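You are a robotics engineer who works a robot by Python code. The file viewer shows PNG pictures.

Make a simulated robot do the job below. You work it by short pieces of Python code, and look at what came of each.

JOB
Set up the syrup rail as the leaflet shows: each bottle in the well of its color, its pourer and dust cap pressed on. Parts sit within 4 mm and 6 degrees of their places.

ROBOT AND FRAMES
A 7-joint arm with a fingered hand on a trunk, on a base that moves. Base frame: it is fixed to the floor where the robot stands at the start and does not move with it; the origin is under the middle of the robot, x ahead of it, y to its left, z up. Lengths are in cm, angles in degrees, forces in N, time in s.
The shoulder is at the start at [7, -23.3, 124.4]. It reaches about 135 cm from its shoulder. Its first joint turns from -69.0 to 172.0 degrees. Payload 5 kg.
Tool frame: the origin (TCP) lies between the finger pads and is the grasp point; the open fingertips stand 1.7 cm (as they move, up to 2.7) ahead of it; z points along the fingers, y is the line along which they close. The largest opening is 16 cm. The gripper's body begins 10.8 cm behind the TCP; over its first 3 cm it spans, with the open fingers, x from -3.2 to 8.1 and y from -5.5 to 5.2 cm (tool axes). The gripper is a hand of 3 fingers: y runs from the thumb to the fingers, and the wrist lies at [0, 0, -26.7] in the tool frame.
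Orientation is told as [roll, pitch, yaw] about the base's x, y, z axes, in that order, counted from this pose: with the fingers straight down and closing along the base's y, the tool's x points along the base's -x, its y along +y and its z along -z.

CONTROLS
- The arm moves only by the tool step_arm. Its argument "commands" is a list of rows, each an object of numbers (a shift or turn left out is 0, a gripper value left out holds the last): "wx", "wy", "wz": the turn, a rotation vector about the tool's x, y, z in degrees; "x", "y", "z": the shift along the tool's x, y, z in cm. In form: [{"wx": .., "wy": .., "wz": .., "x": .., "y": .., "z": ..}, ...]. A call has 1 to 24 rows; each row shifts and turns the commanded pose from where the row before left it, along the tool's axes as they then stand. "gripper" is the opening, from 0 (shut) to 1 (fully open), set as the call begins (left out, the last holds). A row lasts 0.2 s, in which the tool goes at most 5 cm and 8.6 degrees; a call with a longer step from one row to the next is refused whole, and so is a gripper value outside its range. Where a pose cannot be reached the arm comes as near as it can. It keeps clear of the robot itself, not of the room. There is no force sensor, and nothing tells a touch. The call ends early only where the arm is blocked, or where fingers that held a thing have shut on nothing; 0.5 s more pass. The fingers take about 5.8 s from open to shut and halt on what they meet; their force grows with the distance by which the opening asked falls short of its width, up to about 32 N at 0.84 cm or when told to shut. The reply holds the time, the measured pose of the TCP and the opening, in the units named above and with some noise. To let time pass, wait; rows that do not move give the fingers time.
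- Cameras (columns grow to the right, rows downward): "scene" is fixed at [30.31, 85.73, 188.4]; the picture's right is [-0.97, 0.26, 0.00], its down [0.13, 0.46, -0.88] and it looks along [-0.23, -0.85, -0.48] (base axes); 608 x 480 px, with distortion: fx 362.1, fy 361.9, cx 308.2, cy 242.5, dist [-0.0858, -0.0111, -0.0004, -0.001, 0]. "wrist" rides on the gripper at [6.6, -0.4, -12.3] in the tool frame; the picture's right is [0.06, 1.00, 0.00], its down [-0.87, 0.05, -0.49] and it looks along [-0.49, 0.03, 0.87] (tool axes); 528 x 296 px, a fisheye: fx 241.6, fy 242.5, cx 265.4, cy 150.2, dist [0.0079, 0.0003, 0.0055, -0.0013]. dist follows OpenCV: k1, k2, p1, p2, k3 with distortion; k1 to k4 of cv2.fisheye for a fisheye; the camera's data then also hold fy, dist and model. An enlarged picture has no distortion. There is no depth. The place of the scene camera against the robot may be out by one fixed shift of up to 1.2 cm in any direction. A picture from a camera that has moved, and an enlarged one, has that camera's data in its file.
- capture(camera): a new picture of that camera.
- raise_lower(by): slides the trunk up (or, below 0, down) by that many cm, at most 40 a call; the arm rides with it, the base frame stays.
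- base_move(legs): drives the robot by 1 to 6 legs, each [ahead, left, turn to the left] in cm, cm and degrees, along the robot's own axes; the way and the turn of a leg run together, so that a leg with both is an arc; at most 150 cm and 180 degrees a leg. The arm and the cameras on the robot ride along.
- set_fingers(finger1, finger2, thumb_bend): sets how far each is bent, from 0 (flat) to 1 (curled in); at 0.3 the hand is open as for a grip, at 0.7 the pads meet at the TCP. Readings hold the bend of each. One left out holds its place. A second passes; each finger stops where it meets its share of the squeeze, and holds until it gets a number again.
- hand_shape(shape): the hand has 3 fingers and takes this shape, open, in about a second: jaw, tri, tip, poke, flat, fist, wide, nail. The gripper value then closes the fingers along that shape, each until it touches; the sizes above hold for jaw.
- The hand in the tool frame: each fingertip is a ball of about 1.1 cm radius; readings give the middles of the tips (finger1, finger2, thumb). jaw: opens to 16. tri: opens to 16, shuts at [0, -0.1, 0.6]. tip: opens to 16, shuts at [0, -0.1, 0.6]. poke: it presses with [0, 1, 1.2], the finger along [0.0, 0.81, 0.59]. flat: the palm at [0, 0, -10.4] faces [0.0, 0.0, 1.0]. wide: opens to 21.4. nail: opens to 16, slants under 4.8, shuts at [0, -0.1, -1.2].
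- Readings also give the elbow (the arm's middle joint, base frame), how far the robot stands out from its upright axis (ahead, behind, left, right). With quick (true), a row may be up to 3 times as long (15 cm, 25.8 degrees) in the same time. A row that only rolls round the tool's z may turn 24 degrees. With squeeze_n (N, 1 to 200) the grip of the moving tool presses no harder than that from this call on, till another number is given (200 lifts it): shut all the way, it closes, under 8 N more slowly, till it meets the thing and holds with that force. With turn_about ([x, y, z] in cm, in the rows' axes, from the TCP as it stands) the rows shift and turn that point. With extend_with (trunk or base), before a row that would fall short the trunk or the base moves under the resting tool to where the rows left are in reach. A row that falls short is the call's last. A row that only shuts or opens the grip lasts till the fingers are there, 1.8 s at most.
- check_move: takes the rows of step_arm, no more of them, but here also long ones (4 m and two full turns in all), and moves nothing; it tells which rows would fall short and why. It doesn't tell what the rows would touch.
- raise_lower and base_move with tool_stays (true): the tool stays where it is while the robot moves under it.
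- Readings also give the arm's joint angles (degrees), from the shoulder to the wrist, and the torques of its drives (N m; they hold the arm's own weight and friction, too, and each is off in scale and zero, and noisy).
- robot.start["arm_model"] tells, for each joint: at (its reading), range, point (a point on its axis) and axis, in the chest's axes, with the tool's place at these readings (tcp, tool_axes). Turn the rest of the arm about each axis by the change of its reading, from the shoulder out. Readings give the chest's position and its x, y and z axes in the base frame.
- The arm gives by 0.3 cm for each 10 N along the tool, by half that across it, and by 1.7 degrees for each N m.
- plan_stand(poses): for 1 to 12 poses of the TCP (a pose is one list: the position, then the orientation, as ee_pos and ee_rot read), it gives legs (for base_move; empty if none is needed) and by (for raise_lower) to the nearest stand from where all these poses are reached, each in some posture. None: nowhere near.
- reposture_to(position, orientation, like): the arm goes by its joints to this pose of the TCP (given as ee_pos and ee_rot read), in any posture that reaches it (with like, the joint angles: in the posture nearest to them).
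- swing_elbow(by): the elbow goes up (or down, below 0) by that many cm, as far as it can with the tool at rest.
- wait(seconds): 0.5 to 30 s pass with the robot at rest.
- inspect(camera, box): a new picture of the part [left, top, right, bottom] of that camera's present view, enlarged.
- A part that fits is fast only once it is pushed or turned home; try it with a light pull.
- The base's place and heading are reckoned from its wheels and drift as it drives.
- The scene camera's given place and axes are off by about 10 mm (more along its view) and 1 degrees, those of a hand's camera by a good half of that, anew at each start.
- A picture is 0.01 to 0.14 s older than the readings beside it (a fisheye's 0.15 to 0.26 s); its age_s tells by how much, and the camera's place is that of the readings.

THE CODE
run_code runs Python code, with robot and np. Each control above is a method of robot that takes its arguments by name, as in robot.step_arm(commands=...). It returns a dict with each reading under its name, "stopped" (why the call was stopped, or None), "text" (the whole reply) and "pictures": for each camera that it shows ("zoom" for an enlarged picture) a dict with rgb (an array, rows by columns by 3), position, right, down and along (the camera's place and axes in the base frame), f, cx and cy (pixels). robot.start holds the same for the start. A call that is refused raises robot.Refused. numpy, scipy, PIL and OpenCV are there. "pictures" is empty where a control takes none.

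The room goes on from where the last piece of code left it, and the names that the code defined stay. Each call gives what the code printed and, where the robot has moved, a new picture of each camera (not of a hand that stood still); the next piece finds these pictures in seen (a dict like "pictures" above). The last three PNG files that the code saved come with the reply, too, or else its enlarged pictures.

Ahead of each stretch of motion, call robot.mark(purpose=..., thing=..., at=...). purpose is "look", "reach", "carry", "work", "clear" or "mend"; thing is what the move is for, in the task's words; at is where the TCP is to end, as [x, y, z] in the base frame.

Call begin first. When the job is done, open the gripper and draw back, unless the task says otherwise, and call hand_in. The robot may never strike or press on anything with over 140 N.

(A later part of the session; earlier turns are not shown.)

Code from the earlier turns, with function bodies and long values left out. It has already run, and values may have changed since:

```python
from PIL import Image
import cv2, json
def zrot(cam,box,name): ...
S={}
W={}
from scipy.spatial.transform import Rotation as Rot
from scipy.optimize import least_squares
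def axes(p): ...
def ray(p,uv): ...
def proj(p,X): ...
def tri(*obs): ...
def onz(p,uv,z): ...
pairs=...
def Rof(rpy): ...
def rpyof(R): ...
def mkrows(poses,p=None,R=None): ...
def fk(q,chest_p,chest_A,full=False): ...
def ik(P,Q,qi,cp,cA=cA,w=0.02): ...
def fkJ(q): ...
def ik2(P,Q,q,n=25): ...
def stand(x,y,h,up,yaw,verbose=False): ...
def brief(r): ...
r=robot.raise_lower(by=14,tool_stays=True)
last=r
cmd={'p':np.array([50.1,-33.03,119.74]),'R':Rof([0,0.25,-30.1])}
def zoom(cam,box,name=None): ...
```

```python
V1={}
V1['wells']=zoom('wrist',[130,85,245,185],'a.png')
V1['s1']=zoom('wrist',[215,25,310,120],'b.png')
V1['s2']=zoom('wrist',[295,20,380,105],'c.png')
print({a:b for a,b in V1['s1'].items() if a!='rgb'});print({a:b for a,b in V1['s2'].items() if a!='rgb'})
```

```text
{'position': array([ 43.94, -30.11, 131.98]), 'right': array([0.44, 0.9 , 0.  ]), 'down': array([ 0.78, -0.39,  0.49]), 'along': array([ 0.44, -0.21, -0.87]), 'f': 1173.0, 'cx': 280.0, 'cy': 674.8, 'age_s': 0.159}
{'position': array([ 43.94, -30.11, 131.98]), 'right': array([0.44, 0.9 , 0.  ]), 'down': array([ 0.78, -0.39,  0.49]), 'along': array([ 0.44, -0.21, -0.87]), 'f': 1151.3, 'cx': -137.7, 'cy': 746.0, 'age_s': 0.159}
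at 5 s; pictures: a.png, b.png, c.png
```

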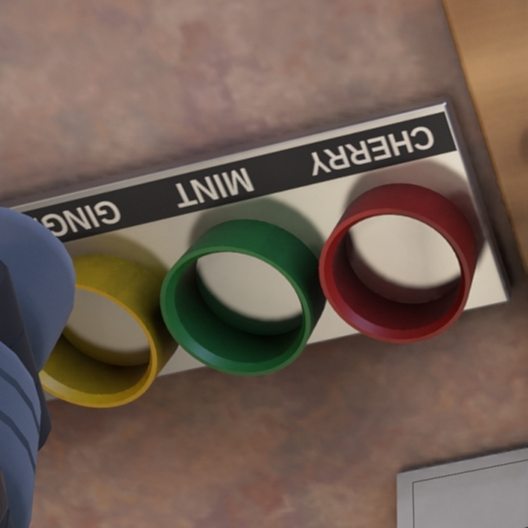

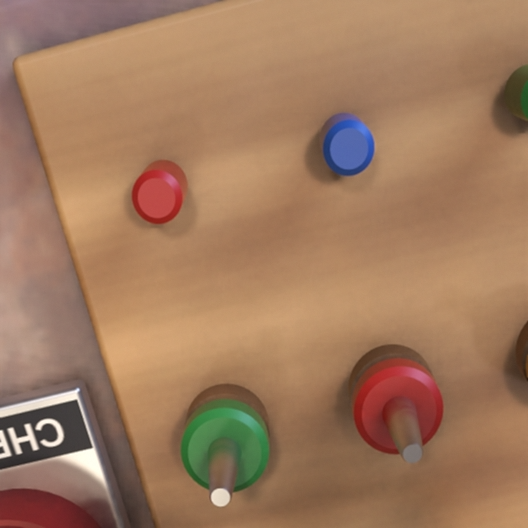

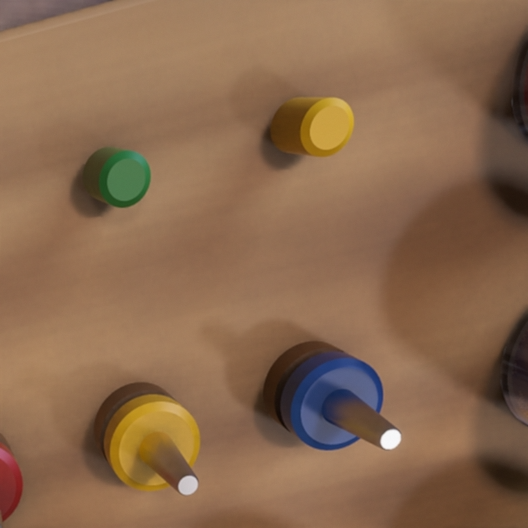

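```python
V1['b1']=zoom('wrist',[385,10,465,65],'a.png')
V1['b2']=zoom('wrist',[388,60,462,120],'b.png')
V1['b3']=zoom('wrist',[340,105,410,170],'c.png')
V1['pose']=(np.array(last['ee_pos']),Rof(last['ee_rot']))
```

```text
at 5 s; pictures: a.png, b.png, c.png
```

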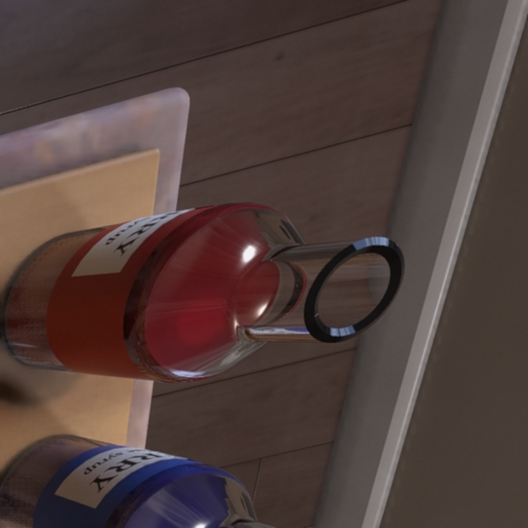

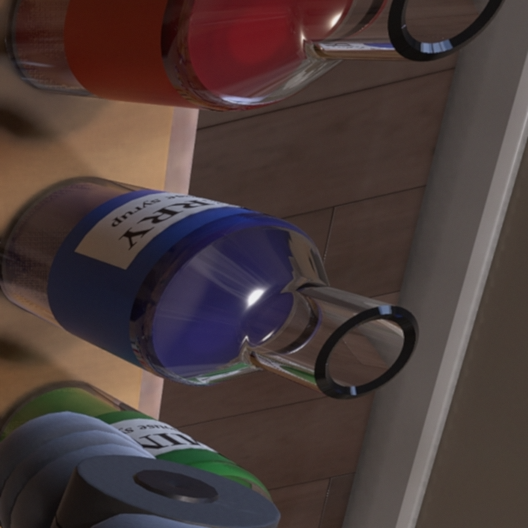

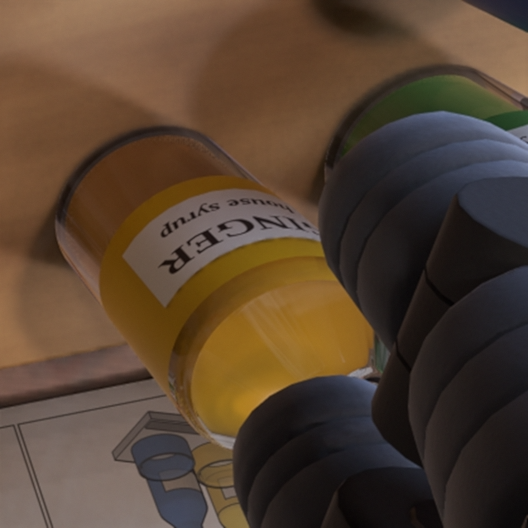

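```python
OBS=[] # view, name, pic, uv
for k,(s,w) in pairs.items():
    if k=='board c4': continue
    OBS.append(('S',k,*s));OBS.append(('W0',k,*w))
def add(view,pic,**kw):
    for k,uv in kw.items(): OBS.append((view,k.replace('_',' '),pic,uv))
add('V1',V1['wells'],well_red=(396,270),well_green=(237,311))
add('V1',V1['s1'],cap_red=(157.5,195.5),cap_blue=(349,148.5),tip_green=(220.5,497),tip_red=(412.5,453),board_c1=(15,61))
add('V1',V1['s2'],cap_green=(125.5,179),cap_yellow=(329,127),tip_yellow=(188.5,485),tip_blue=(390.5,438.5))
add('V1',V1['b1'],mouth_red=(354,289),board_c2=(160,149))
add('V1',V1['b2'],mouth_blue=(366,352))
def corr(p,d,e=None):
    q={k:v for k,v in p.items()}; A=axes(p)
    pos=np.array(p['position'])+d[:3]@A
    A=Rot.from_rotvec(d[3:],degrees=True).as_matrix().T@A
    if e is not None:
        pos=pos+e[:3];A=A@Rot.from_rotvec(e[3:],degrees=True).as_matrix().T
    q['position']=pos;q['right'],q['down'],q['along']=A;return q
def BA(verbose=True):
    global DS,DW,PTS,EV
    names=sorted({o[1] for o in OBS if sum(x[1]==o[1] for x in OBS)>1});views=sorted({o[0] for o in OBS}-{'S'})
    ob=[o for o in OBS if o[1] in names]
    X0=[tri(*[(o[2],o[3]) for o in ob if o[1]==n])[0] for n in names]
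    def un(x): return x[:6],x[6:12],dict(zip(views,x[12:12+6*len(views)].reshape(-1,6))),dict(zip(names,x[12+6*len(views):].reshape(-1,3)))
    rays=[axes(o[2])@ray(o[2],o[3])[1] for o in ob]
    def f(x):
        ds,dw,ev,P=un(x);r=[];cache={}
        for (v,n,p,uv),d in zip(ob,rays):
            if id(p) not in cache: cache[id(p)]=corr(p,ds) if v=='S' else corr(p,dw,ev[v])
            q=cache[id(p)];c=axes(q)@(P[n]-q['position']);dist=np.linalg.norm(c)
            sig=(0.05 if v=='S' else 0.03)*(4 if n.startswith('board') else 2 if n.startswith('well') else 1)
            r.append(np.cross(c,d)/sig)
        r+=[ds/[1,1,1.5,1,1,1],dw/[.4,.4,.6,.5,.5,.5]]
        for v in views: r.append(ev[v]/([.5,.5,.1,.12,.12,.5] if v=='W0' else [.04,.04,.04,.08,.08,.08]))
        for g in ('mouth','tip','cap','well','board'):
            z=np.array([P[n][2] for n in names if n.split()[0]==g])
            if len(z): r.append((z-z.mean())/0.03)
        return np.concatenate(r)
    s=least_squares(f,np.r_[np.zeros(12+6*len(views)),np.ravel(X0)],loss='soft_l1',f_scale=2)
    DS,DW,EV,PTS=un(s.x);sd=np.sqrt(np.diag(np.linalg.inv(s.jac.T@s.jac)));a,b,c,d=un(sd)
    if verbose:
        print('cost',s.cost,'n',len(ob));print('DS',DS,a);print('DW',DW,b)
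        for v in views: print(v,EV[v])
        for n in names: print(n,PTS[n],d[n])
        for i,o in enumerate(ob):
            e=np.linalg.norm(s.fun[3*i:3*i+3])
            if e>2.5: print('  res',o[0],o[1],round(e,1))
BA()
```

```text
cost 17.14168301948264 n 48
DS [ 0.03 -0.17  0.56  0.68 -0.28 -0.49] [0.73 0.57 1.19 0.15 0.32 0.3 ]
DW [ 0.13  0.02  0.04 -0.35 -0.02  0.42] [0.39 0.38 0.56 0.27 0.24 0.32]
V1 [ 0.   -0.    0.01  0.01  0.01 -0.01]
W0 [-0.23  0.16 -0.1   0.01 -0.05  0.22]
board c1 [ 41.8  -37.62  91.77] [0.46 0.5  0.74]
board c2 [49.72 -4.81 91.77] [0.46 0.43 0.74]
board c3 [ 75.78 -11.03  91.77] [0.64 0.49 0.74]
cap blue [ 48.22 -29.6   94.74] [0.46 0.44 0.71]
cap green [ 49.57 -23.97  94.74] [0.46 0.42 0.71]
cap red [ 46.85 -35.23  94.75] [0.46 0.47 0.71]
cap yellow [ 50.95 -18.29  94.73] [0.46 0.41 0.71]
mouth blue [ 61.76 -11.65 106.95] [0.5  0.42 0.62]
mouth green [ 70.06 -13.67 106.94] [0.56 0.45 0.63]
mouth red [ 53.47  -9.64 106.93] [0.45 0.4  0.62]
mouth yellow [ 68.17 -21.49 106.94] [0.55 0.46 0.63]
tip blue [ 58.74 -20.2   98.96] [0.49 0.42 0.68]
tip green [ 54.68 -37.1   98.92] [0.49 0.48 0.68]
tip red [ 56.01 -31.46  98.95] [0.49 0.45 0.68]
tip yellow [ 57.38 -25.84  98.97] [0.49 0.43 0.68]
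well green [ 54.43 -53.3   95.19] [0.54 0.62 0.72]
well red [ 56.06 -46.    95.18] [0.53 0.56 0.72]
at 5 s; pictures: none, as the robot has not moved
```

```python
cs=lambda p:corr(p,DS)
cw=lambda p,v=None:corr(p,DW,EV.get(v))
for n,uv in dict(red=(226,328),green=(268,245),yellow=(308,172),blue=(344,102)).items(): print(n,onz(cs(S['rail']),uv,95.19))
def circ(c,r,n=48):
    a=np.linspace(0,2*np.pi,n,endpoint=False);return np.array(c)+np.c_[r*np.cos(a),r*np.sin(a),0*a]
def draw(p,sets,name,sc=2):
    im=cv2.resize(p['rgb'],None,fx=sc,fy=sc,interpolation=cv2.INTER_CUBIC)
    for X in sets:
        for u,v in proj(p,X):
            if abs(u)<1e4 and abs(v)<1e4: cv2.circle(im,(int(round((u+.5)*sc-.5)),int(round((v+.5)*sc-.5))),1,(0,255,255),-1)
    Image.fromarray(im).save(name)
def axd(p,uv,c):
    o,d=ray(p,uv);t=((np.array(c[:2])-o[:2])@d[:2])/(d[:2]@d[:2]);X=o+t*d
    return round(float(np.linalg.norm(X[:2]-c[:2])),2),round(float(X[2]),2)
m=PTS['mouth blue'];p=cs(S['bot'])
print([axd(p,uv,m) for uv in ((231,143),(291,131),(240,178),(300,165),(237,290),(364,265),(262,375),(386,345))])
def oncyl(p,uv,c,r):
    o,d=ray(p,uv);a=d[:2]@d[:2];e=o[:2]-c[:2];b=e@d[:2];t=(-b-np.sqrt(max(0,b*b-a*(e@e-r*r))))/a;X=o+t*d
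    return round(float(np.degrees(np.arctan2(X[1]-c[1],X[0]-c[0]))%360),1),round(float(X[2]),2)
RB=2.78
for n,uvs in dict(green=[(115,288),(131,335)],blue=[(303,285),(317,333)],red=[(490,285),(501,331)],yellow=[(191,162),(205,207)]).items():
    print(n,'scene start',[oncyl(p,uv,PTS['mouth '+n],RB) for uv in uvs])
for n,k,uvs in (('green','c',[(380,266),(411,244)]),('yellow','b',[(405,279),(449,267)]),('blue','a',[(421,192),(450,200)])):
    print(n,'wrist start',[oncyl(cw(W[k],'W0'),uv,PTS['mouth '+n],RB) for uv in uvs])
for n,k,uvs in (('red','b1',[(120,272),(72,277)]),('blue','b2',[(127,269),(75,251)]),('yellow','b3',[(165,308),(122,256)])):
    print(n,'end',[oncyl(cw(V1[k],'V1'),uv,PTS['mouth '+n],RB) for uv in uvs])
draw(p,[circ(m,1.4),circ(m,1.1),circ(m-[0,0,3],1.4),circ(m-[0,0,15.15],2.75)],'a.png')
w=PTS['well red']
draw(cw(V1['wells'],'V1'),[circ(w,3.35),circ(w,2.9),circ(w-[0,0,3.2],3.35)],'b.png')
```

```text
red [ 56.18 -45.93  95.19]
green [ 54.51 -53.32  95.19]
yellow [ 52.74 -60.33  95.19]
blue [ 51.04 -67.66  95.19]
[(1.24, 107.24), (1.19, 106.73), (1.3, 105.16), (1.16, 104.67), (2.74, 98.99), (2.58, 97.6), (2.81, 93.47), (2.56, 92.27)]
green scene start [(105.6, 100.15), (105.4, 97.15)]
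blue scene start [(105.9, 100.22), (105.7, 97.15)]
red scene start [(105.4, 100.12), (105.0, 97.18)]
yellow scene start [(104.8, 100.13), (104.6, 97.18)]
green wrist start [(105.3, 100.15), (105.4, 97.2)]
yellow wrist start [(105.0, 100.21), (105.8, 97.19)]
blue wrist start [(103.6, 100.61), (103.9, 97.63)]
red end [(228.3, 100.19), (229.0, 97.25)]
blue end [(226.9, 100.25), (227.4, 97.22)]
yellow end [(225.1, 100.31), (225.3, 97.3)]
at 5 s; pictures: a.png, b.png
```

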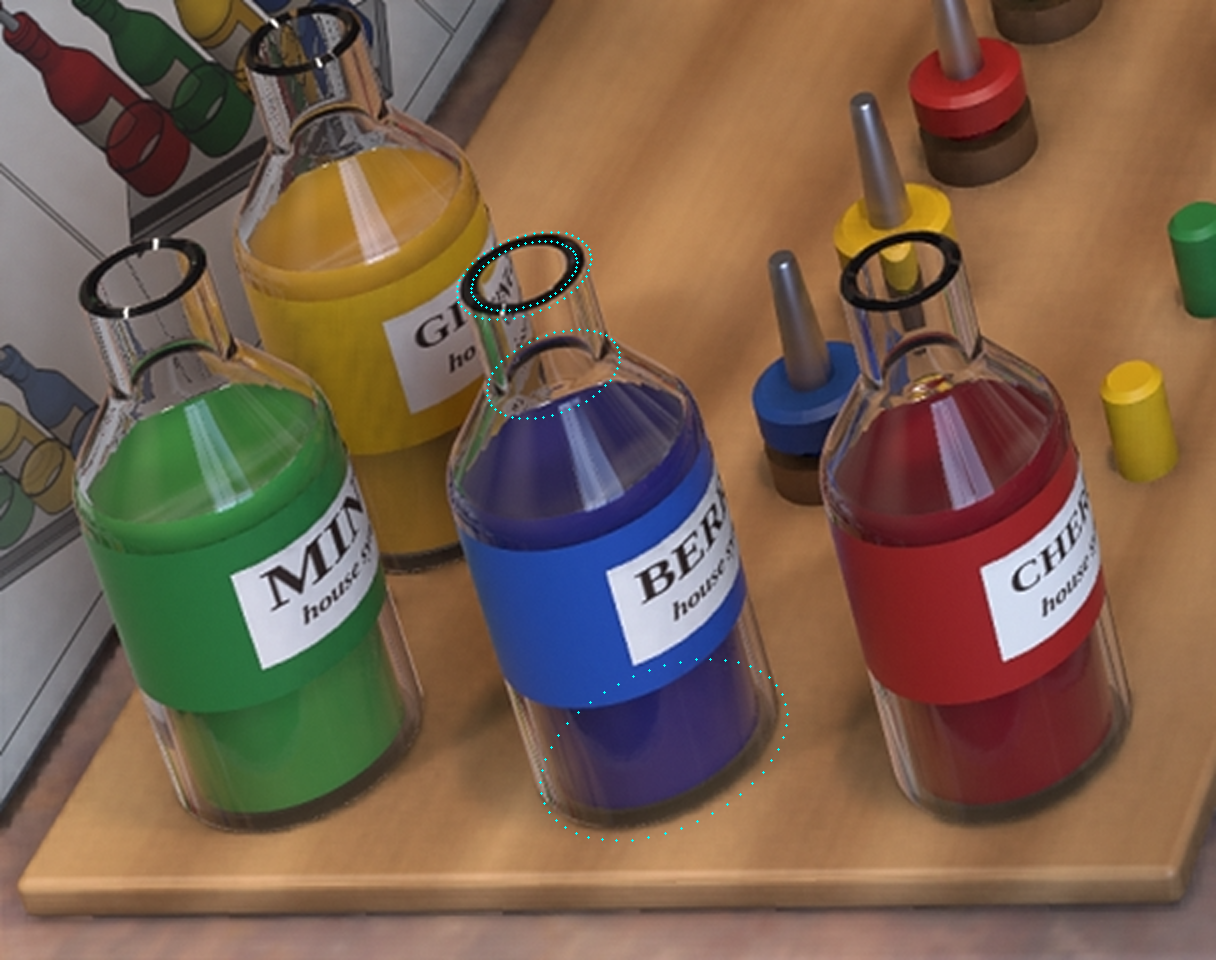

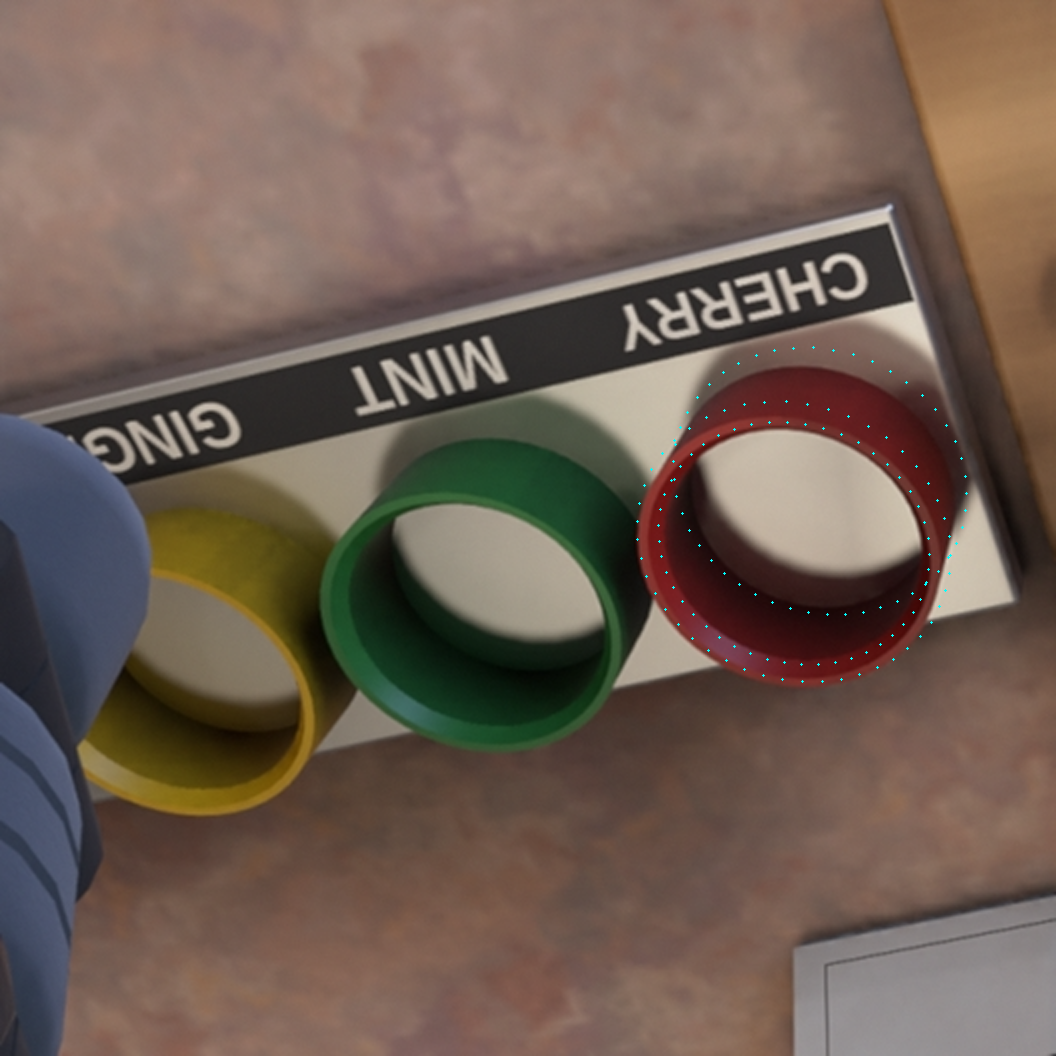

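```python
from scipy.spatial.transform import Slerp
def ease(n):
    t=np.arange(1,n+1)/n; return 0.5-0.5*np.cos(np.pi*t)
def line(P,Q=None,n=8):
    Q=cmd['R'] if Q is None else Q
    sl=Slerp([0,1],Rot.from_matrix([cmd['R'],Q]))
    return [(cmd['p']+(np.array(P,float)-cmd['p'])*s,sl(min(s,1)).as_matrix()) for s in ease(n)]
LOG=[]
def run(poses,check=True,**kw):
    global last
    rows=mkrows(poses)
    if check:
        c=robot.check_move(commands=rows)
        if 'row' in str(c.get('would fall short')) and 'no row' not in str(c.get('would fall short')): raise RuntimeError(c['text'])
    r=robot.step_arm(commands=rows,**kw); last=r; LOG.append((poses[-1],{k:v for k,v in r.items() if k!='pictures'}))
    cmd['p'],cmd['R']=np.array(poses[-1][0],float),poses[-1][1]
    brief(r); print('  cmd',cmd['p'],rpyof(cmd['R']),'err',np.array(r['ee_pos'])-cmd['p'])
    if r['stopped']: raise RuntimeError(r['text'])
    return r
YAW=-80
ps_=line([61.76,-11.65,112.5],Rof([0,0,YAW]),16)
print(robot.check_move(commands=mkrows(ps_))['text'])
robot.mark(purpose='reach',thing='blue berry bottle',at=[61.76,-11.65,106.5])
r=run(ps_,gripper=0.35)
```

```text
every row is in reach
fingertips at the last pose, as now bent (base frame): [[70.1, -8.4, 112.2], [70.7, -11.4, 112.2], [52.5, -13.1, 112.3]]
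t 8.8 pos [61.6, -11.52, 112.98] rot [0.0, 0.1, -79.9] grip 5.64 stopped None
  q [114.5, -2.4, -108.2, 92.4, -69.8, 23.2, 145.0] tau [54.23, 8.21, 18.35, -7.19, 0.89, -0.16, 0.47] tips [[1.5, 3.84, 0.6], [-1.46, 3.81, 0.62], [0.09, -3.95, 0.55]] chest [-9.11, 2.02, 138.24]
  cmd [ 61.76 -11.65 112.5 ] [  0.   0. -80.] err [-0.16  0.13  0.48]
at 9 s; pictures: scene, wrist
```

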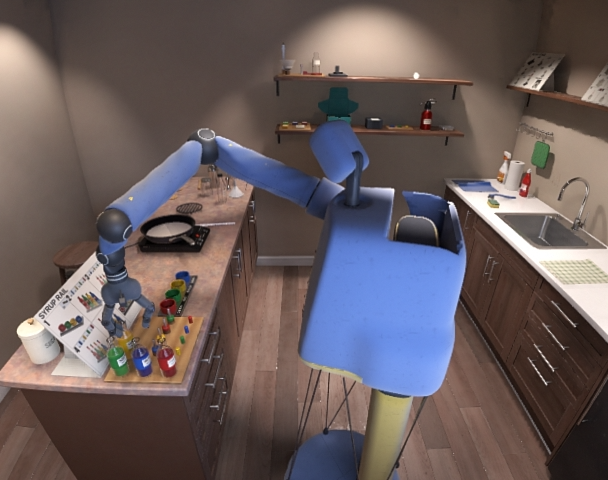

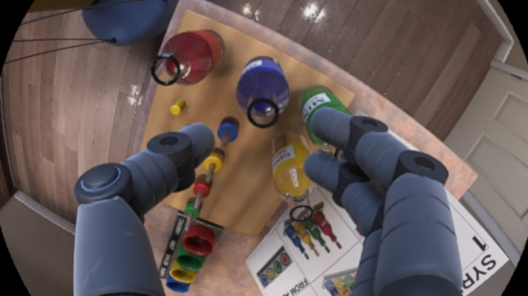

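```python
V2={}
zoom('scene',[85,270,185,380],'a.png')
V2['m']=zoom('wrist',[215,50,305,145],'b.png')
V2['r']=zoom('wrist',[150,185,255,296],'c.png')
```

```text
at 9 s; pictures: a.png, b.png, c.png
```

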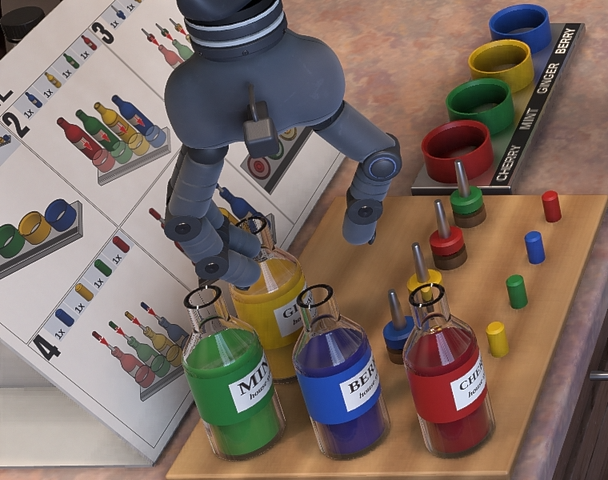

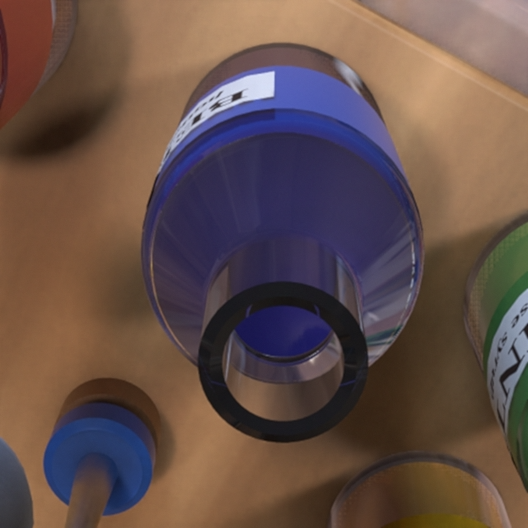

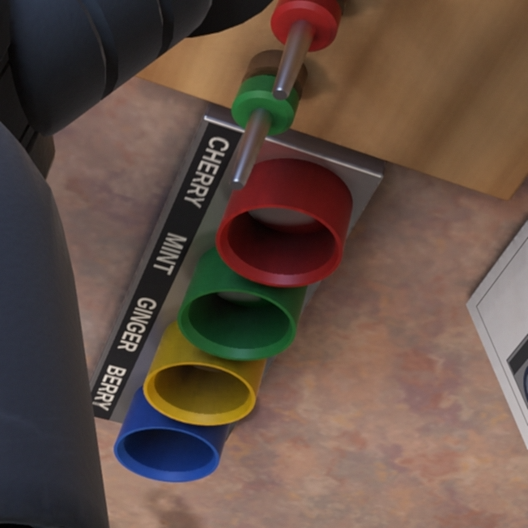

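```python
V2['red']=zoom('wrist',[140,30,230,120],'a.png')
V2['y']=zoom('wrist',[265,100,365,230],'b.png')
V2['p']=zoom('wrist',[165,115,250,210],'c.png')
```

```text
at 9 s; pictures: a.png, b.png, c.png
```

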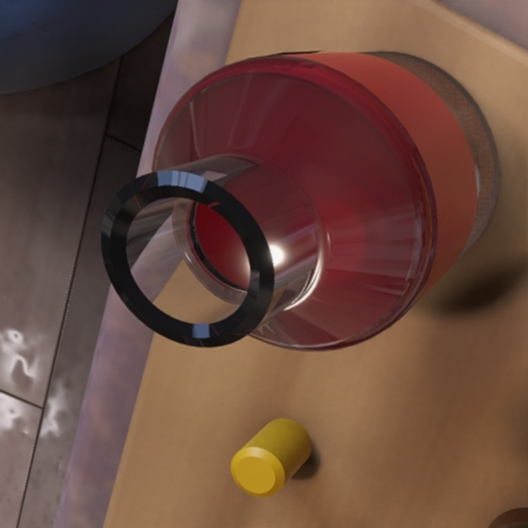

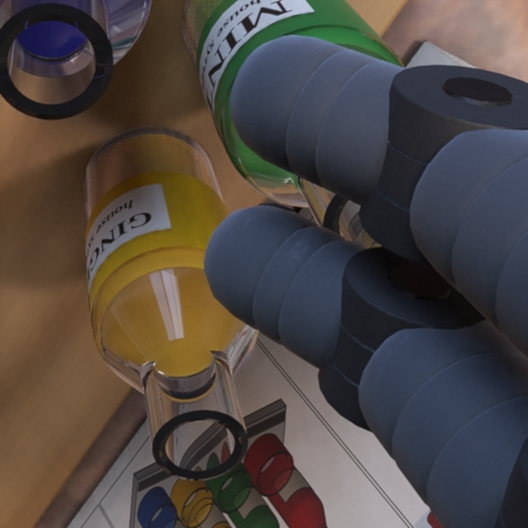

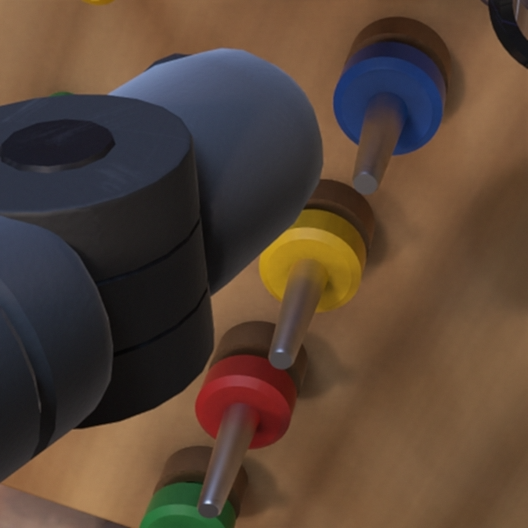

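```python
V2['r_']=last
OBS[:]=[o for o in OBS if not (o[0]=='V1' and o[1]=='well red')]
add('V1',V1['wells'],well_red=(396,275))
add('S',S['rail'],well_yellow=(308,172),well_blue=(344,102))
add('V2',V2['m'],mouth_blue=(283.5,362))
add('V2',V2['r'],well_red=(280,245),well_green=(237,322),well_yellow=(200,391),well_blue=(167,452),tip_red=(279.5,94.5),tip_green=(239,183.5))
add('V2',V2['red'],mouth_red=(188,259),cap_yellow=(255.5,474))
add('V2',V2['y'],mouth_yellow=(200,444))
add('V2',V2['p'],tip_blue=(366,184),tip_yellow=(281,359),tip_red=(210,509))
BA()
p=cw(V2['y'],'V2');Rm=Rof(last['ee_rot'])
for t in last['fingertips']:
    X=np.array(last['ee_pos'])+Rm@t
    print(proj(p,X),proj(cw(V2['p'],'V2'),X),1.1*p['f']/((X-p['position'])@p['along']))
def ballsil(p,X,r=1.1):
    d=X-p['position'];d/=np.linalg.norm(d);a=np.cross(d,[1,0,0]);a/=np.linalg.norm(a);b=np.cross(d,a);t=np.linspace(0,6.283,60)
    return X+r*(np.outer(np.cos(t),a)+np.outer(np.sin(t),b))
T=[np.array(last['ee_pos'])+Rm@t for t in last['fingertips']]
draw(p,[ballsil(p,X) for X in T],'a.png');p=cw(V2['p'],'V2');draw(p,[ballsil(p,X) for X in T],'b.png')
```

```text
cost 25.821025886715788 n 63
DS [-0.66 -0.71  1.47  0.54 -0.13 -0.73] [0.67 0.54 0.88 0.13 0.27 0.23]
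DW [-0.02 -0.05  0.07 -0.16  0.16  0.62] [0.19 0.29 0.45 0.12 0.17 0.28]
V1 [ 0.   -0.    0.02  0.    0.01  0.02]
V2 [-0.    0.   -0.02 -0.01 -0.03 -0.04]
W0 [-0.32  0.04 -0.02 -0.05  0.01  0.3 ]
board c1 [ 41.66 -37.41  92.16] [0.26 0.24 0.54]
board c2 [49.52 -4.92 92.16] [0.25 0.27 0.54]
board c3 [ 75.32 -11.06  92.16] [0.2  0.21 0.54]
cap blue [ 48.03 -29.51  95.06] [0.21 0.19 0.52]
cap green [ 49.37 -23.94  95.07] [0.2  0.19 0.52]
cap red [ 46.68 -35.08  95.07] [0.22 0.19 0.52]
cap yellow [ 50.74 -18.32  95.07] [0.2  0.2  0.52]
mouth blue [ 61.52 -11.76 107.16] [0.16 0.18 0.5 ]
mouth green [ 69.74 -13.74 107.15] [0.15 0.16 0.5 ]
mouth red [ 53.29  -9.75 107.15] [0.2  0.22 0.5 ]
mouth yellow [ 67.86 -21.46 107.15] [0.13 0.14 0.5 ]
tip blue [ 58.48 -20.22  99.21] [0.16 0.16 0.52]
tip green [ 54.45 -36.97  99.15] [0.18 0.16 0.52]
tip red [ 55.76 -31.4   99.2 ] [0.17 0.15 0.52]
tip yellow [ 57.13 -25.81  99.21] [0.16 0.15 0.52]
well blue [ 50.77 -67.14  95.31] [0.29 0.32 0.54]
well green [ 54.19 -53.03  95.32] [0.22 0.21 0.54]
well red [ 55.9  -45.9   95.31] [0.2  0.18 0.54]
well yellow [ 52.5  -59.99  95.31] [0.26 0.28 0.54]
[[318.53  92.03]] [[944.1   43.29]] 72.71902451635793
[[281.82 255.11]] [[893.2  269.36]] 65.60592292446862
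[[-193.77  154.17]] [[233.93 129.44]] 70.78340444644225
at 9 s; pictures: a.png, b.png
```

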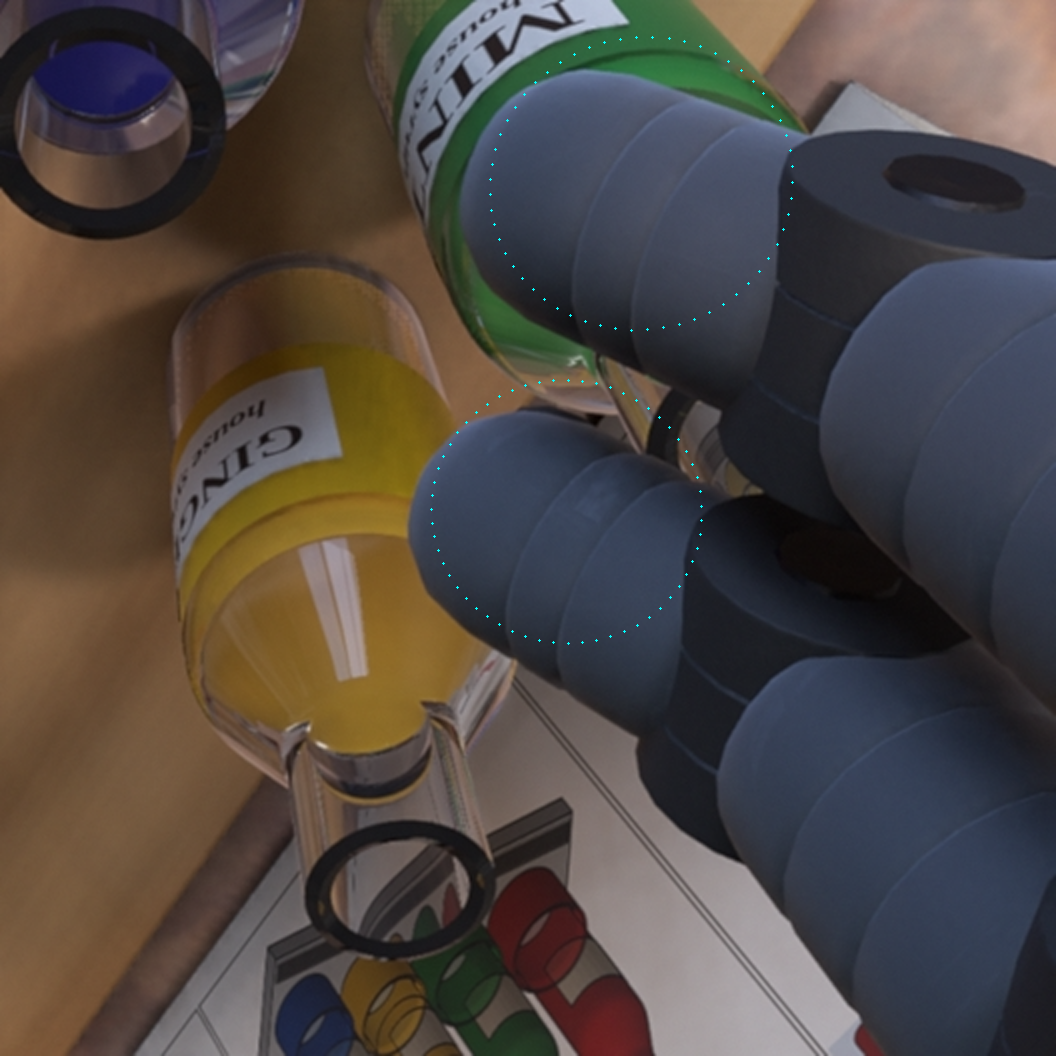

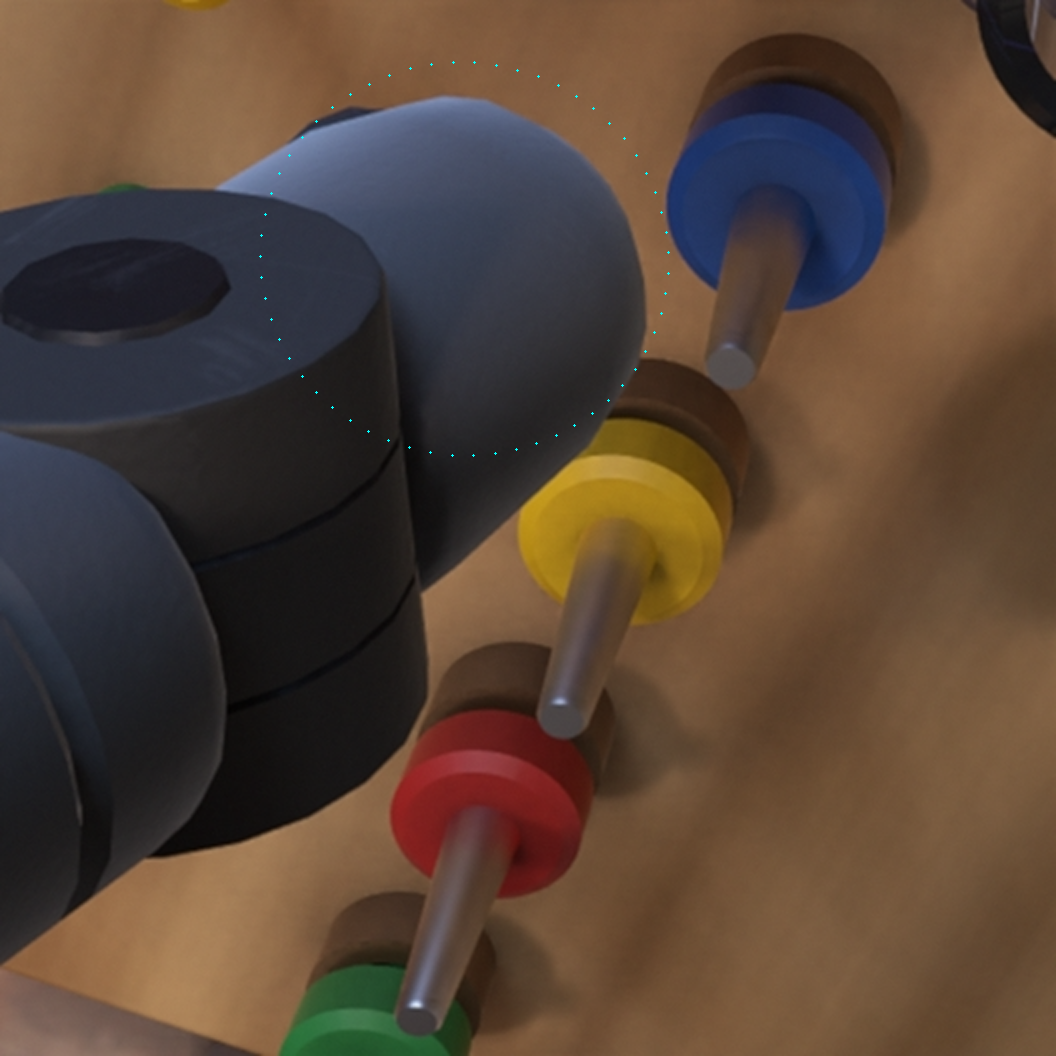

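```python
KNOWN=[(V2['y'],(297,101),T[0],0.08),(V2['y'],(264,266),T[1],0.08),(V2['p'],(226,140),T[2],0.06)]
def BA(verbose=True):
    global DS,DW,PTS,EV
    names=sorted({o[1] for o in OBS if sum(x[1]==o[1] for x in OBS)>1});views=sorted({o[0] for o in OBS}-{'S'})
    ob=[o for o in OBS if o[1] in names]
    X0=[tri(*[(o[2],o[3]) for o in ob if o[1]==n])[0] for n in names]
    def un(x): return x[:6],x[6:12],dict(zip(views,x[12:12+6*len(views)].reshape(-1,6))),dict(zip(names,x[12+6*len(views):].reshape(-1,3)))
    rays=[axes(o[2])@ray(o[2],o[3])[1] for o in ob]
    def f(x):
        ds,dw,ev,P=un(x);r=[];cache={}
        for (v,n,p,uv),d in zip(ob,rays):
            if id(p) not in cache: cache[id(p)]=corr(p,ds) if v=='S' else corr(p,dw,ev[v])
            q=cache[id(p)];c=axes(q)@(P[n]-q['position'])
            sig=(0.05 if v=='S' else 0.03)*(4 if n.startswith('board') else 2 if n.startswith('well') else 1)
            r.append(np.cross(c,d)/sig)
        for p,uv,X,sg in KNOWN:
            o,d=ray(corr(p,dw),uv);r.append(np.cross(X-o,d)/sg)
        r+=[ds/[1,1,1.5,1,1,1],dw/[.4,.4,.6,.5,.5,.5]]
        for v in views: r.append(ev[v]/([.5,.5,.1,.12,.12,.5] if v=='W0' else [.04,.04,.04,.08,.08,.08]))
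        for g in ('mouth','tip','cap','well','board','top'):
            z=np.array([P[n][2] for n in names if n.split()[0]==g])
            if len(z): r.append((z-z.mean())/0.03)
        return np.concatenate(r)
    s=least_squares(f,np.r_[np.zeros(12+6*len(views)),np.ravel(X0)],loss='soft_l1',f_scale=2)
    DS,DW,EV,PTS=un(s.x);sd=np.sqrt(np.diag(np.linalg.inv(s.jac.T@s.jac)));a,b,c,d=un(sd)
    print('cost',s.cost,'n',len(ob));print('DS',DS,a);print('DW',DW,b)
    if verbose:
        for v in views: print(v,EV[v])
        for n in names: print(n,PTS[n],d[n])
        for i,o in enumerate(ob):
            e=np.linalg.norm(s.fun[3*i:3*i+3])
            if e>2.5: print('  res',o[0],o[1],round(e,1))
BA()
def sync():
    cmd['p']=np.array(last['ee_pos'],float)
sync()
RY=Rof([0,0,YAW])
g=PTS['mouth blue']-RY@[0,0.2,0];g[2]=PTS['mouth blue'][2]-0.6
print(g)
r=run(line(g,n=6),gripper=0.25)
V3={};V3['m']=zoom('wrist',[195,85,335,215],'a.png');zoom('scene',[100,310,185,385],'b.png');
```

```text
cost 28.664158827127796 n 63
DS [-0.99 -0.61  0.45  0.53  0.18 -0.54] [0.48 0.38 0.49 0.13 0.19 0.19]
DW [ 0.22 -0.17 -0.21 -0.17 -0.02  0.94] [0.06 0.05 0.15 0.12 0.13 0.18]
V1 [ 0.02 -0.01  0.03 -0.   -0.02  0.  ]
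V2 [-0.02  0.01 -0.03  0.01 -0.01 -0.05]
W0 [ 0.11  0.11 -0.01 -0.06  0.    0.3 ]
board c1 [ 41.53 -37.12  92.2 ] [0.14 0.16 0.2 ]
board c2 [49.63 -4.56 92.2 ] [0.13 0.14 0.2 ]
board c3 [ 75.48 -10.88  92.2 ] [0.16 0.16 0.2 ]
cap blue [ 47.98 -29.23  95.11] [0.09 0.09 0.15]
cap green [ 49.36 -23.64  95.12] [0.09 0.09 0.15]
cap red [ 46.58 -34.81  95.12] [0.1  0.1  0.15]
cap yellow [ 50.77 -18.01  95.12] [0.08 0.09 0.15]
mouth blue [ 61.63 -11.49 107.26] [0.07 0.08 0.13]
mouth green [ 69.86 -13.54 107.25] [0.08 0.09 0.14]
mouth red [ 53.38  -9.43 107.25] [0.08 0.09 0.13]
mouth yellow [ 67.93 -21.28 107.25] [0.07 0.09 0.14]
tip blue [ 58.52 -19.97  99.28] [0.07 0.07 0.14]
tip green [ 54.37 -36.76  99.22] [0.09 0.09 0.14]
tip red [ 55.72 -31.17  99.27] [0.08 0.08 0.14]
tip yellow [ 57.13 -25.57  99.28] [0.07 0.08 0.14]
well blue [ 50.48 -67.01  95.37] [0.18 0.26 0.18]
well green [ 54.01 -52.87  95.37] [0.14 0.17 0.18]
well red [ 55.77 -45.73  95.37] [0.12 0.14 0.18]
well yellow [ 52.26 -59.84  95.37] [0.16 0.23 0.18]
[ 61.43 -11.52 106.66]
t 10.4 pos [61.23, -11.46, 106.52] rot [0.0, 0.1, -79.9] grip 3.98 stopped None
  q [110.4, -3.0, -110.6, 92.8, -67.4, 19.0, 145.9] tau [52.86, 8.17, 19.46, -5.04, 0.91, 0.09, 0.39] tips [[1.44, 3.0, 0.53], [-1.51, 2.99, 0.65], [0.01, -3.23, 0.53]] chest [-9.11, 2.0, 138.21]
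  cmd [ 61.43 -11.52 106.66] [  0.   0. -80.] err [-0.2   0.06 -0.14]
at 10 s; pictures: scene, wrist, a.png, b.png
```

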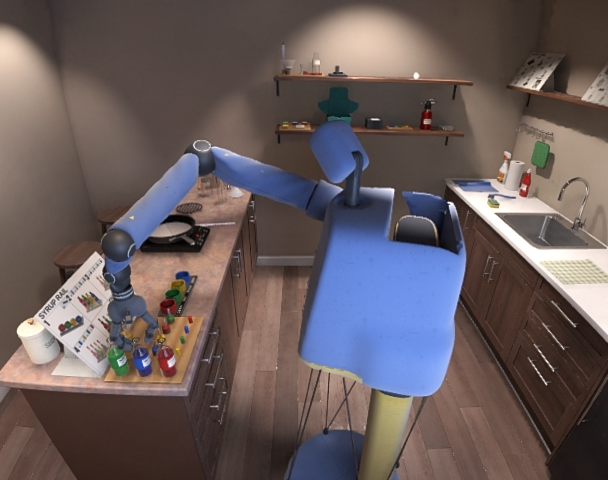

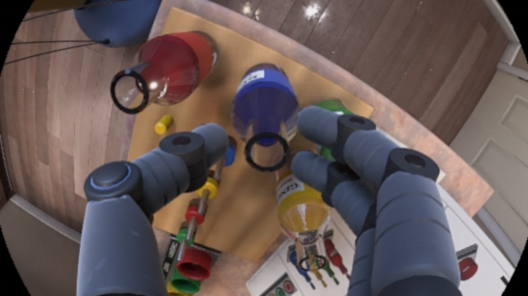

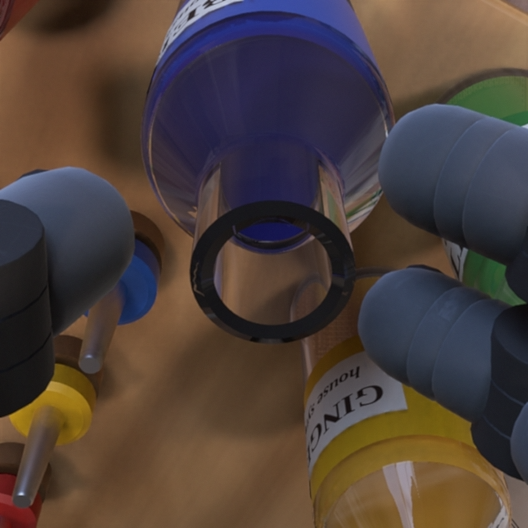

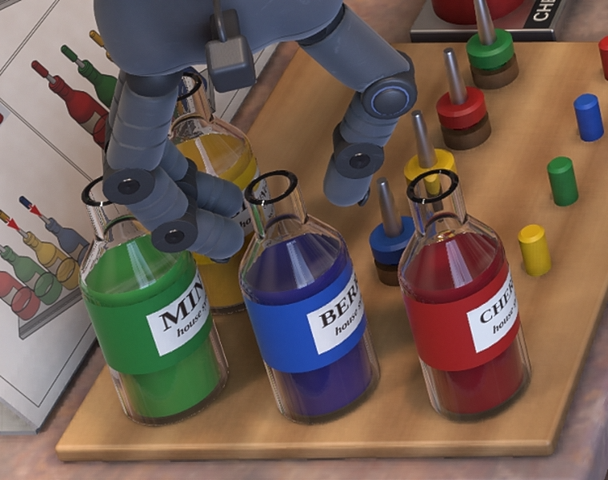

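```python
add('V3',V3['m'],mouth_blue=(273,271),tip_blue=(90,364),tip_yellow=(23,499))
X=onz(cw(V3['m']),(273,271),107.26);print(X, Rof(last['ee_rot']).T@(X-last['ee_pos']))
sync()
g=X-RY@[0,0.2,0];g[2]=106.5
r=run(line(g,n=3)+[(g,RY)]*3,gripper=0,squeeze_n=24)
print(r['bend'])
V4={};V4['m']=zoom('wrist',[195,85,335,215],'a.png');V4['s']=zoom('scene',[103,322,183,385],'b.png');
```

```text
[ 61.47 -11.21 107.26] [ 0.21  0.28 -0.74]
t 13.3 pos [61.43, -11.26, 106.61] rot [0.0, 0.1, -79.9] grip 1.62 stopped None
  q [110.4, -3.2, -110.5, 92.6, -67.5, 19.0, 145.9] tau [54.35, 6.63, 20.65, -4.71, 1.08, -0.18, 0.3] tips [[1.48, 1.76, 0.54], [-1.61, 1.86, 0.57], [0.02, -1.66, 0.47]] chest [-9.11, 2.0, 138.21]
  cmd [ 61.27 -11.24 106.5 ] [  0.   0. -80.] err [ 0.16 -0.02  0.11]
[0.67, 0.66, 0.67]
at 13 s; pictures: scene, wrist, a.png, b.png
```

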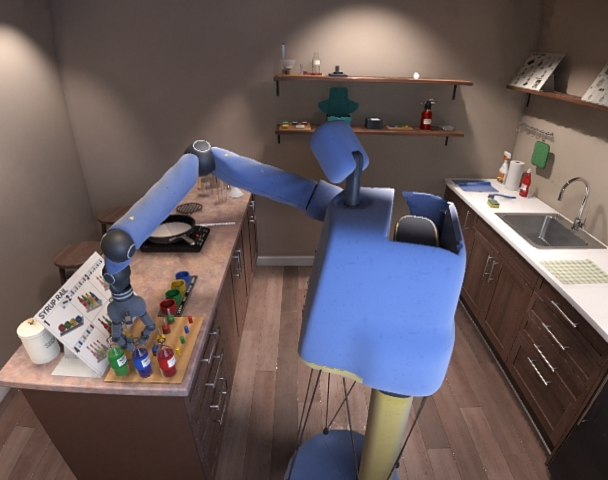

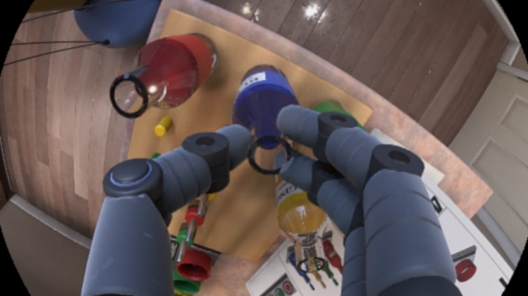

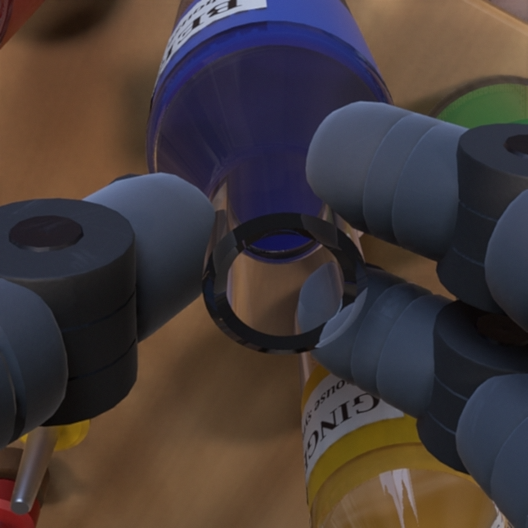

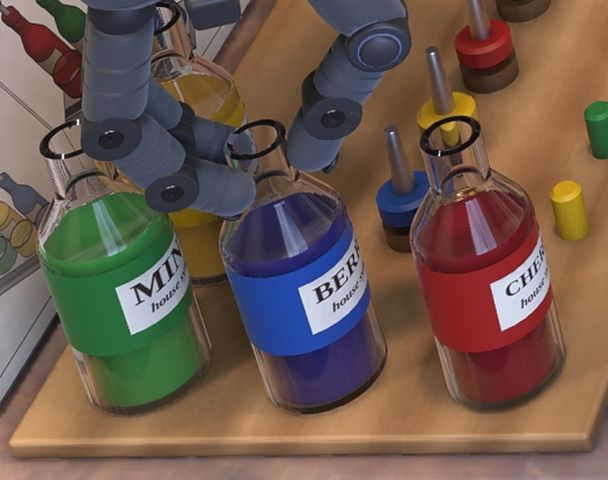

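```python
def path(pts,Q=None,rad=4.0,vmax=4.3,n=None,rs=(0,1)):
    P=[cmd['p']]+[np.array(p,float) for p in pts];C=[P[0]]
    for a,b,c in zip(P,P[1:],P[2:]):
        la,lc=np.linalg.norm(a-b),np.linalg.norm(c-b)
        ra=min(rad,la*.5);rc=min(rad,lc*.5)
        s,e=b+(a-b)*ra/la,b+(c-b)*rc/lc
        for t in np.linspace(0,1,15): C.append((1-t)**2*s+2*t*(1-t)*b+t*t*e)
    C.append(P[-1]);C=np.array(C);L=np.r_[0,np.cumsum(np.linalg.norm(np.diff(C,axis=0),axis=1))]
    if n is None: n=min(24,int(np.ceil(L[-1]/vmax))+6)
    v=np.minimum(1,np.minimum(np.arange(1,n+1),np.arange(n,0,-1))/5.);s=np.cumsum(v)/v.sum()
    Q=cmd['R'] if Q is None else Q;sl=Slerp([0,1],Rot.from_matrix([cmd['R'],Q]))
    return [(np.array([np.interp(x*L[-1],L,C[:,i]) for i in range(3)]),sl(float(np.clip((x-rs[0])/(rs[1]-rs[0]),0,1))).as_matrix()) for x in s]
def intool(X): return Rof(last['ee_rot']).T@(np.array(X)-last['ee_pos'])
X=onz(cw(V4['m']),(285,283),107.26);print('mouth in tool',intool(X))
sync();p=cmd['p'].copy()
w=np.array([50.5,-67.2,0])-RY@[0,0.35,0]
pp=path([[p[0],p[1],117.5],[w[0],w[1],117.5],[w[0],w[1],111.8]])
print(np.array([a for a,b in pp]))
robot.mark(purpose='carry',thing='blue berry bottle',at=[float(w[0]),float(w[1]),107])
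r=run(pp)
def zat(cam,X,half,name=None):
    base=robot.capture(camera=cam)['pictures'][cam];u,v=proj(corr(base,DS if cam=='scene' else DW),X)[0]
    H,Wd=base['rgb'].shape[:2];hx=half*(608/480 if cam=='scene' else 1)
    return zoom(cam,[max(0,u-hx),max(0,v-half),min(Wd,u+hx),min(H,v+half)],name)
V5={};V5['w']=zat('wrist',[51,-64,96],62,'a.png');V5['s']=zat('scene',[50.5,-67,102],30,'b.png')
```

```text
mouth in tool [-0.07  0.56 -0.65]
[[ 61.43 -11.26 107.36]
 [ 61.43 -11.26 108.85]
 [ 61.43 -11.26 111.09]
 [ 61.43 -11.28 114.08]
 [ 61.06 -13.1  117.1 ]
 [ 60.33 -16.71 117.5 ]
 [ 59.6  -20.37 117.5 ]
 [ 58.86 -24.03 117.5 ]
 [ 58.12 -27.69 117.5 ]
 [ 57.39 -31.35 117.5 ]
 [ 56.65 -35.01 117.5 ]
 [ 55.91 -38.67 117.5 ]
 [ 55.17 -42.33 117.5 ]
 [ 54.44 -45.99 117.5 ]
 [ 53.7  -49.65 117.5 ]
 [ 52.96 -53.31 117.5 ]
 [ 52.23 -56.97 117.5 ]
 [ 51.49 -60.63 117.5 ]
 [ 50.75 -64.29 117.45]
 [ 50.24 -66.84 116.2 ]
 [ 50.16 -67.26 114.04]
 [ 50.16 -67.26 112.55]
 [ 50.16 -67.26 111.8 ]]
t 18.9 pos [50.33, -67.42, 111.66] rot [0.0, 0.1, -79.9] grip 1.54 stopped None
  q [118.7, 34.0, -128.3, 88.0, -69.4, 23.8, 100.4] tau [58.61, -6.94, 19.86, -6.46, 0.62, -0.37, 0.23] tips [[1.49, 1.36, 0.48], [-1.47, 2.19, 0.54], [0.0, -1.55, 0.37]] chest [-9.26, 1.75, 138.39]
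  cmd [ 50.16 -67.26 111.8 ] [  0.   0. -80.] err [ 0.17 -0.16 -0.14]
at 19 s; pictures: scene, wrist, a.png, b.png
```

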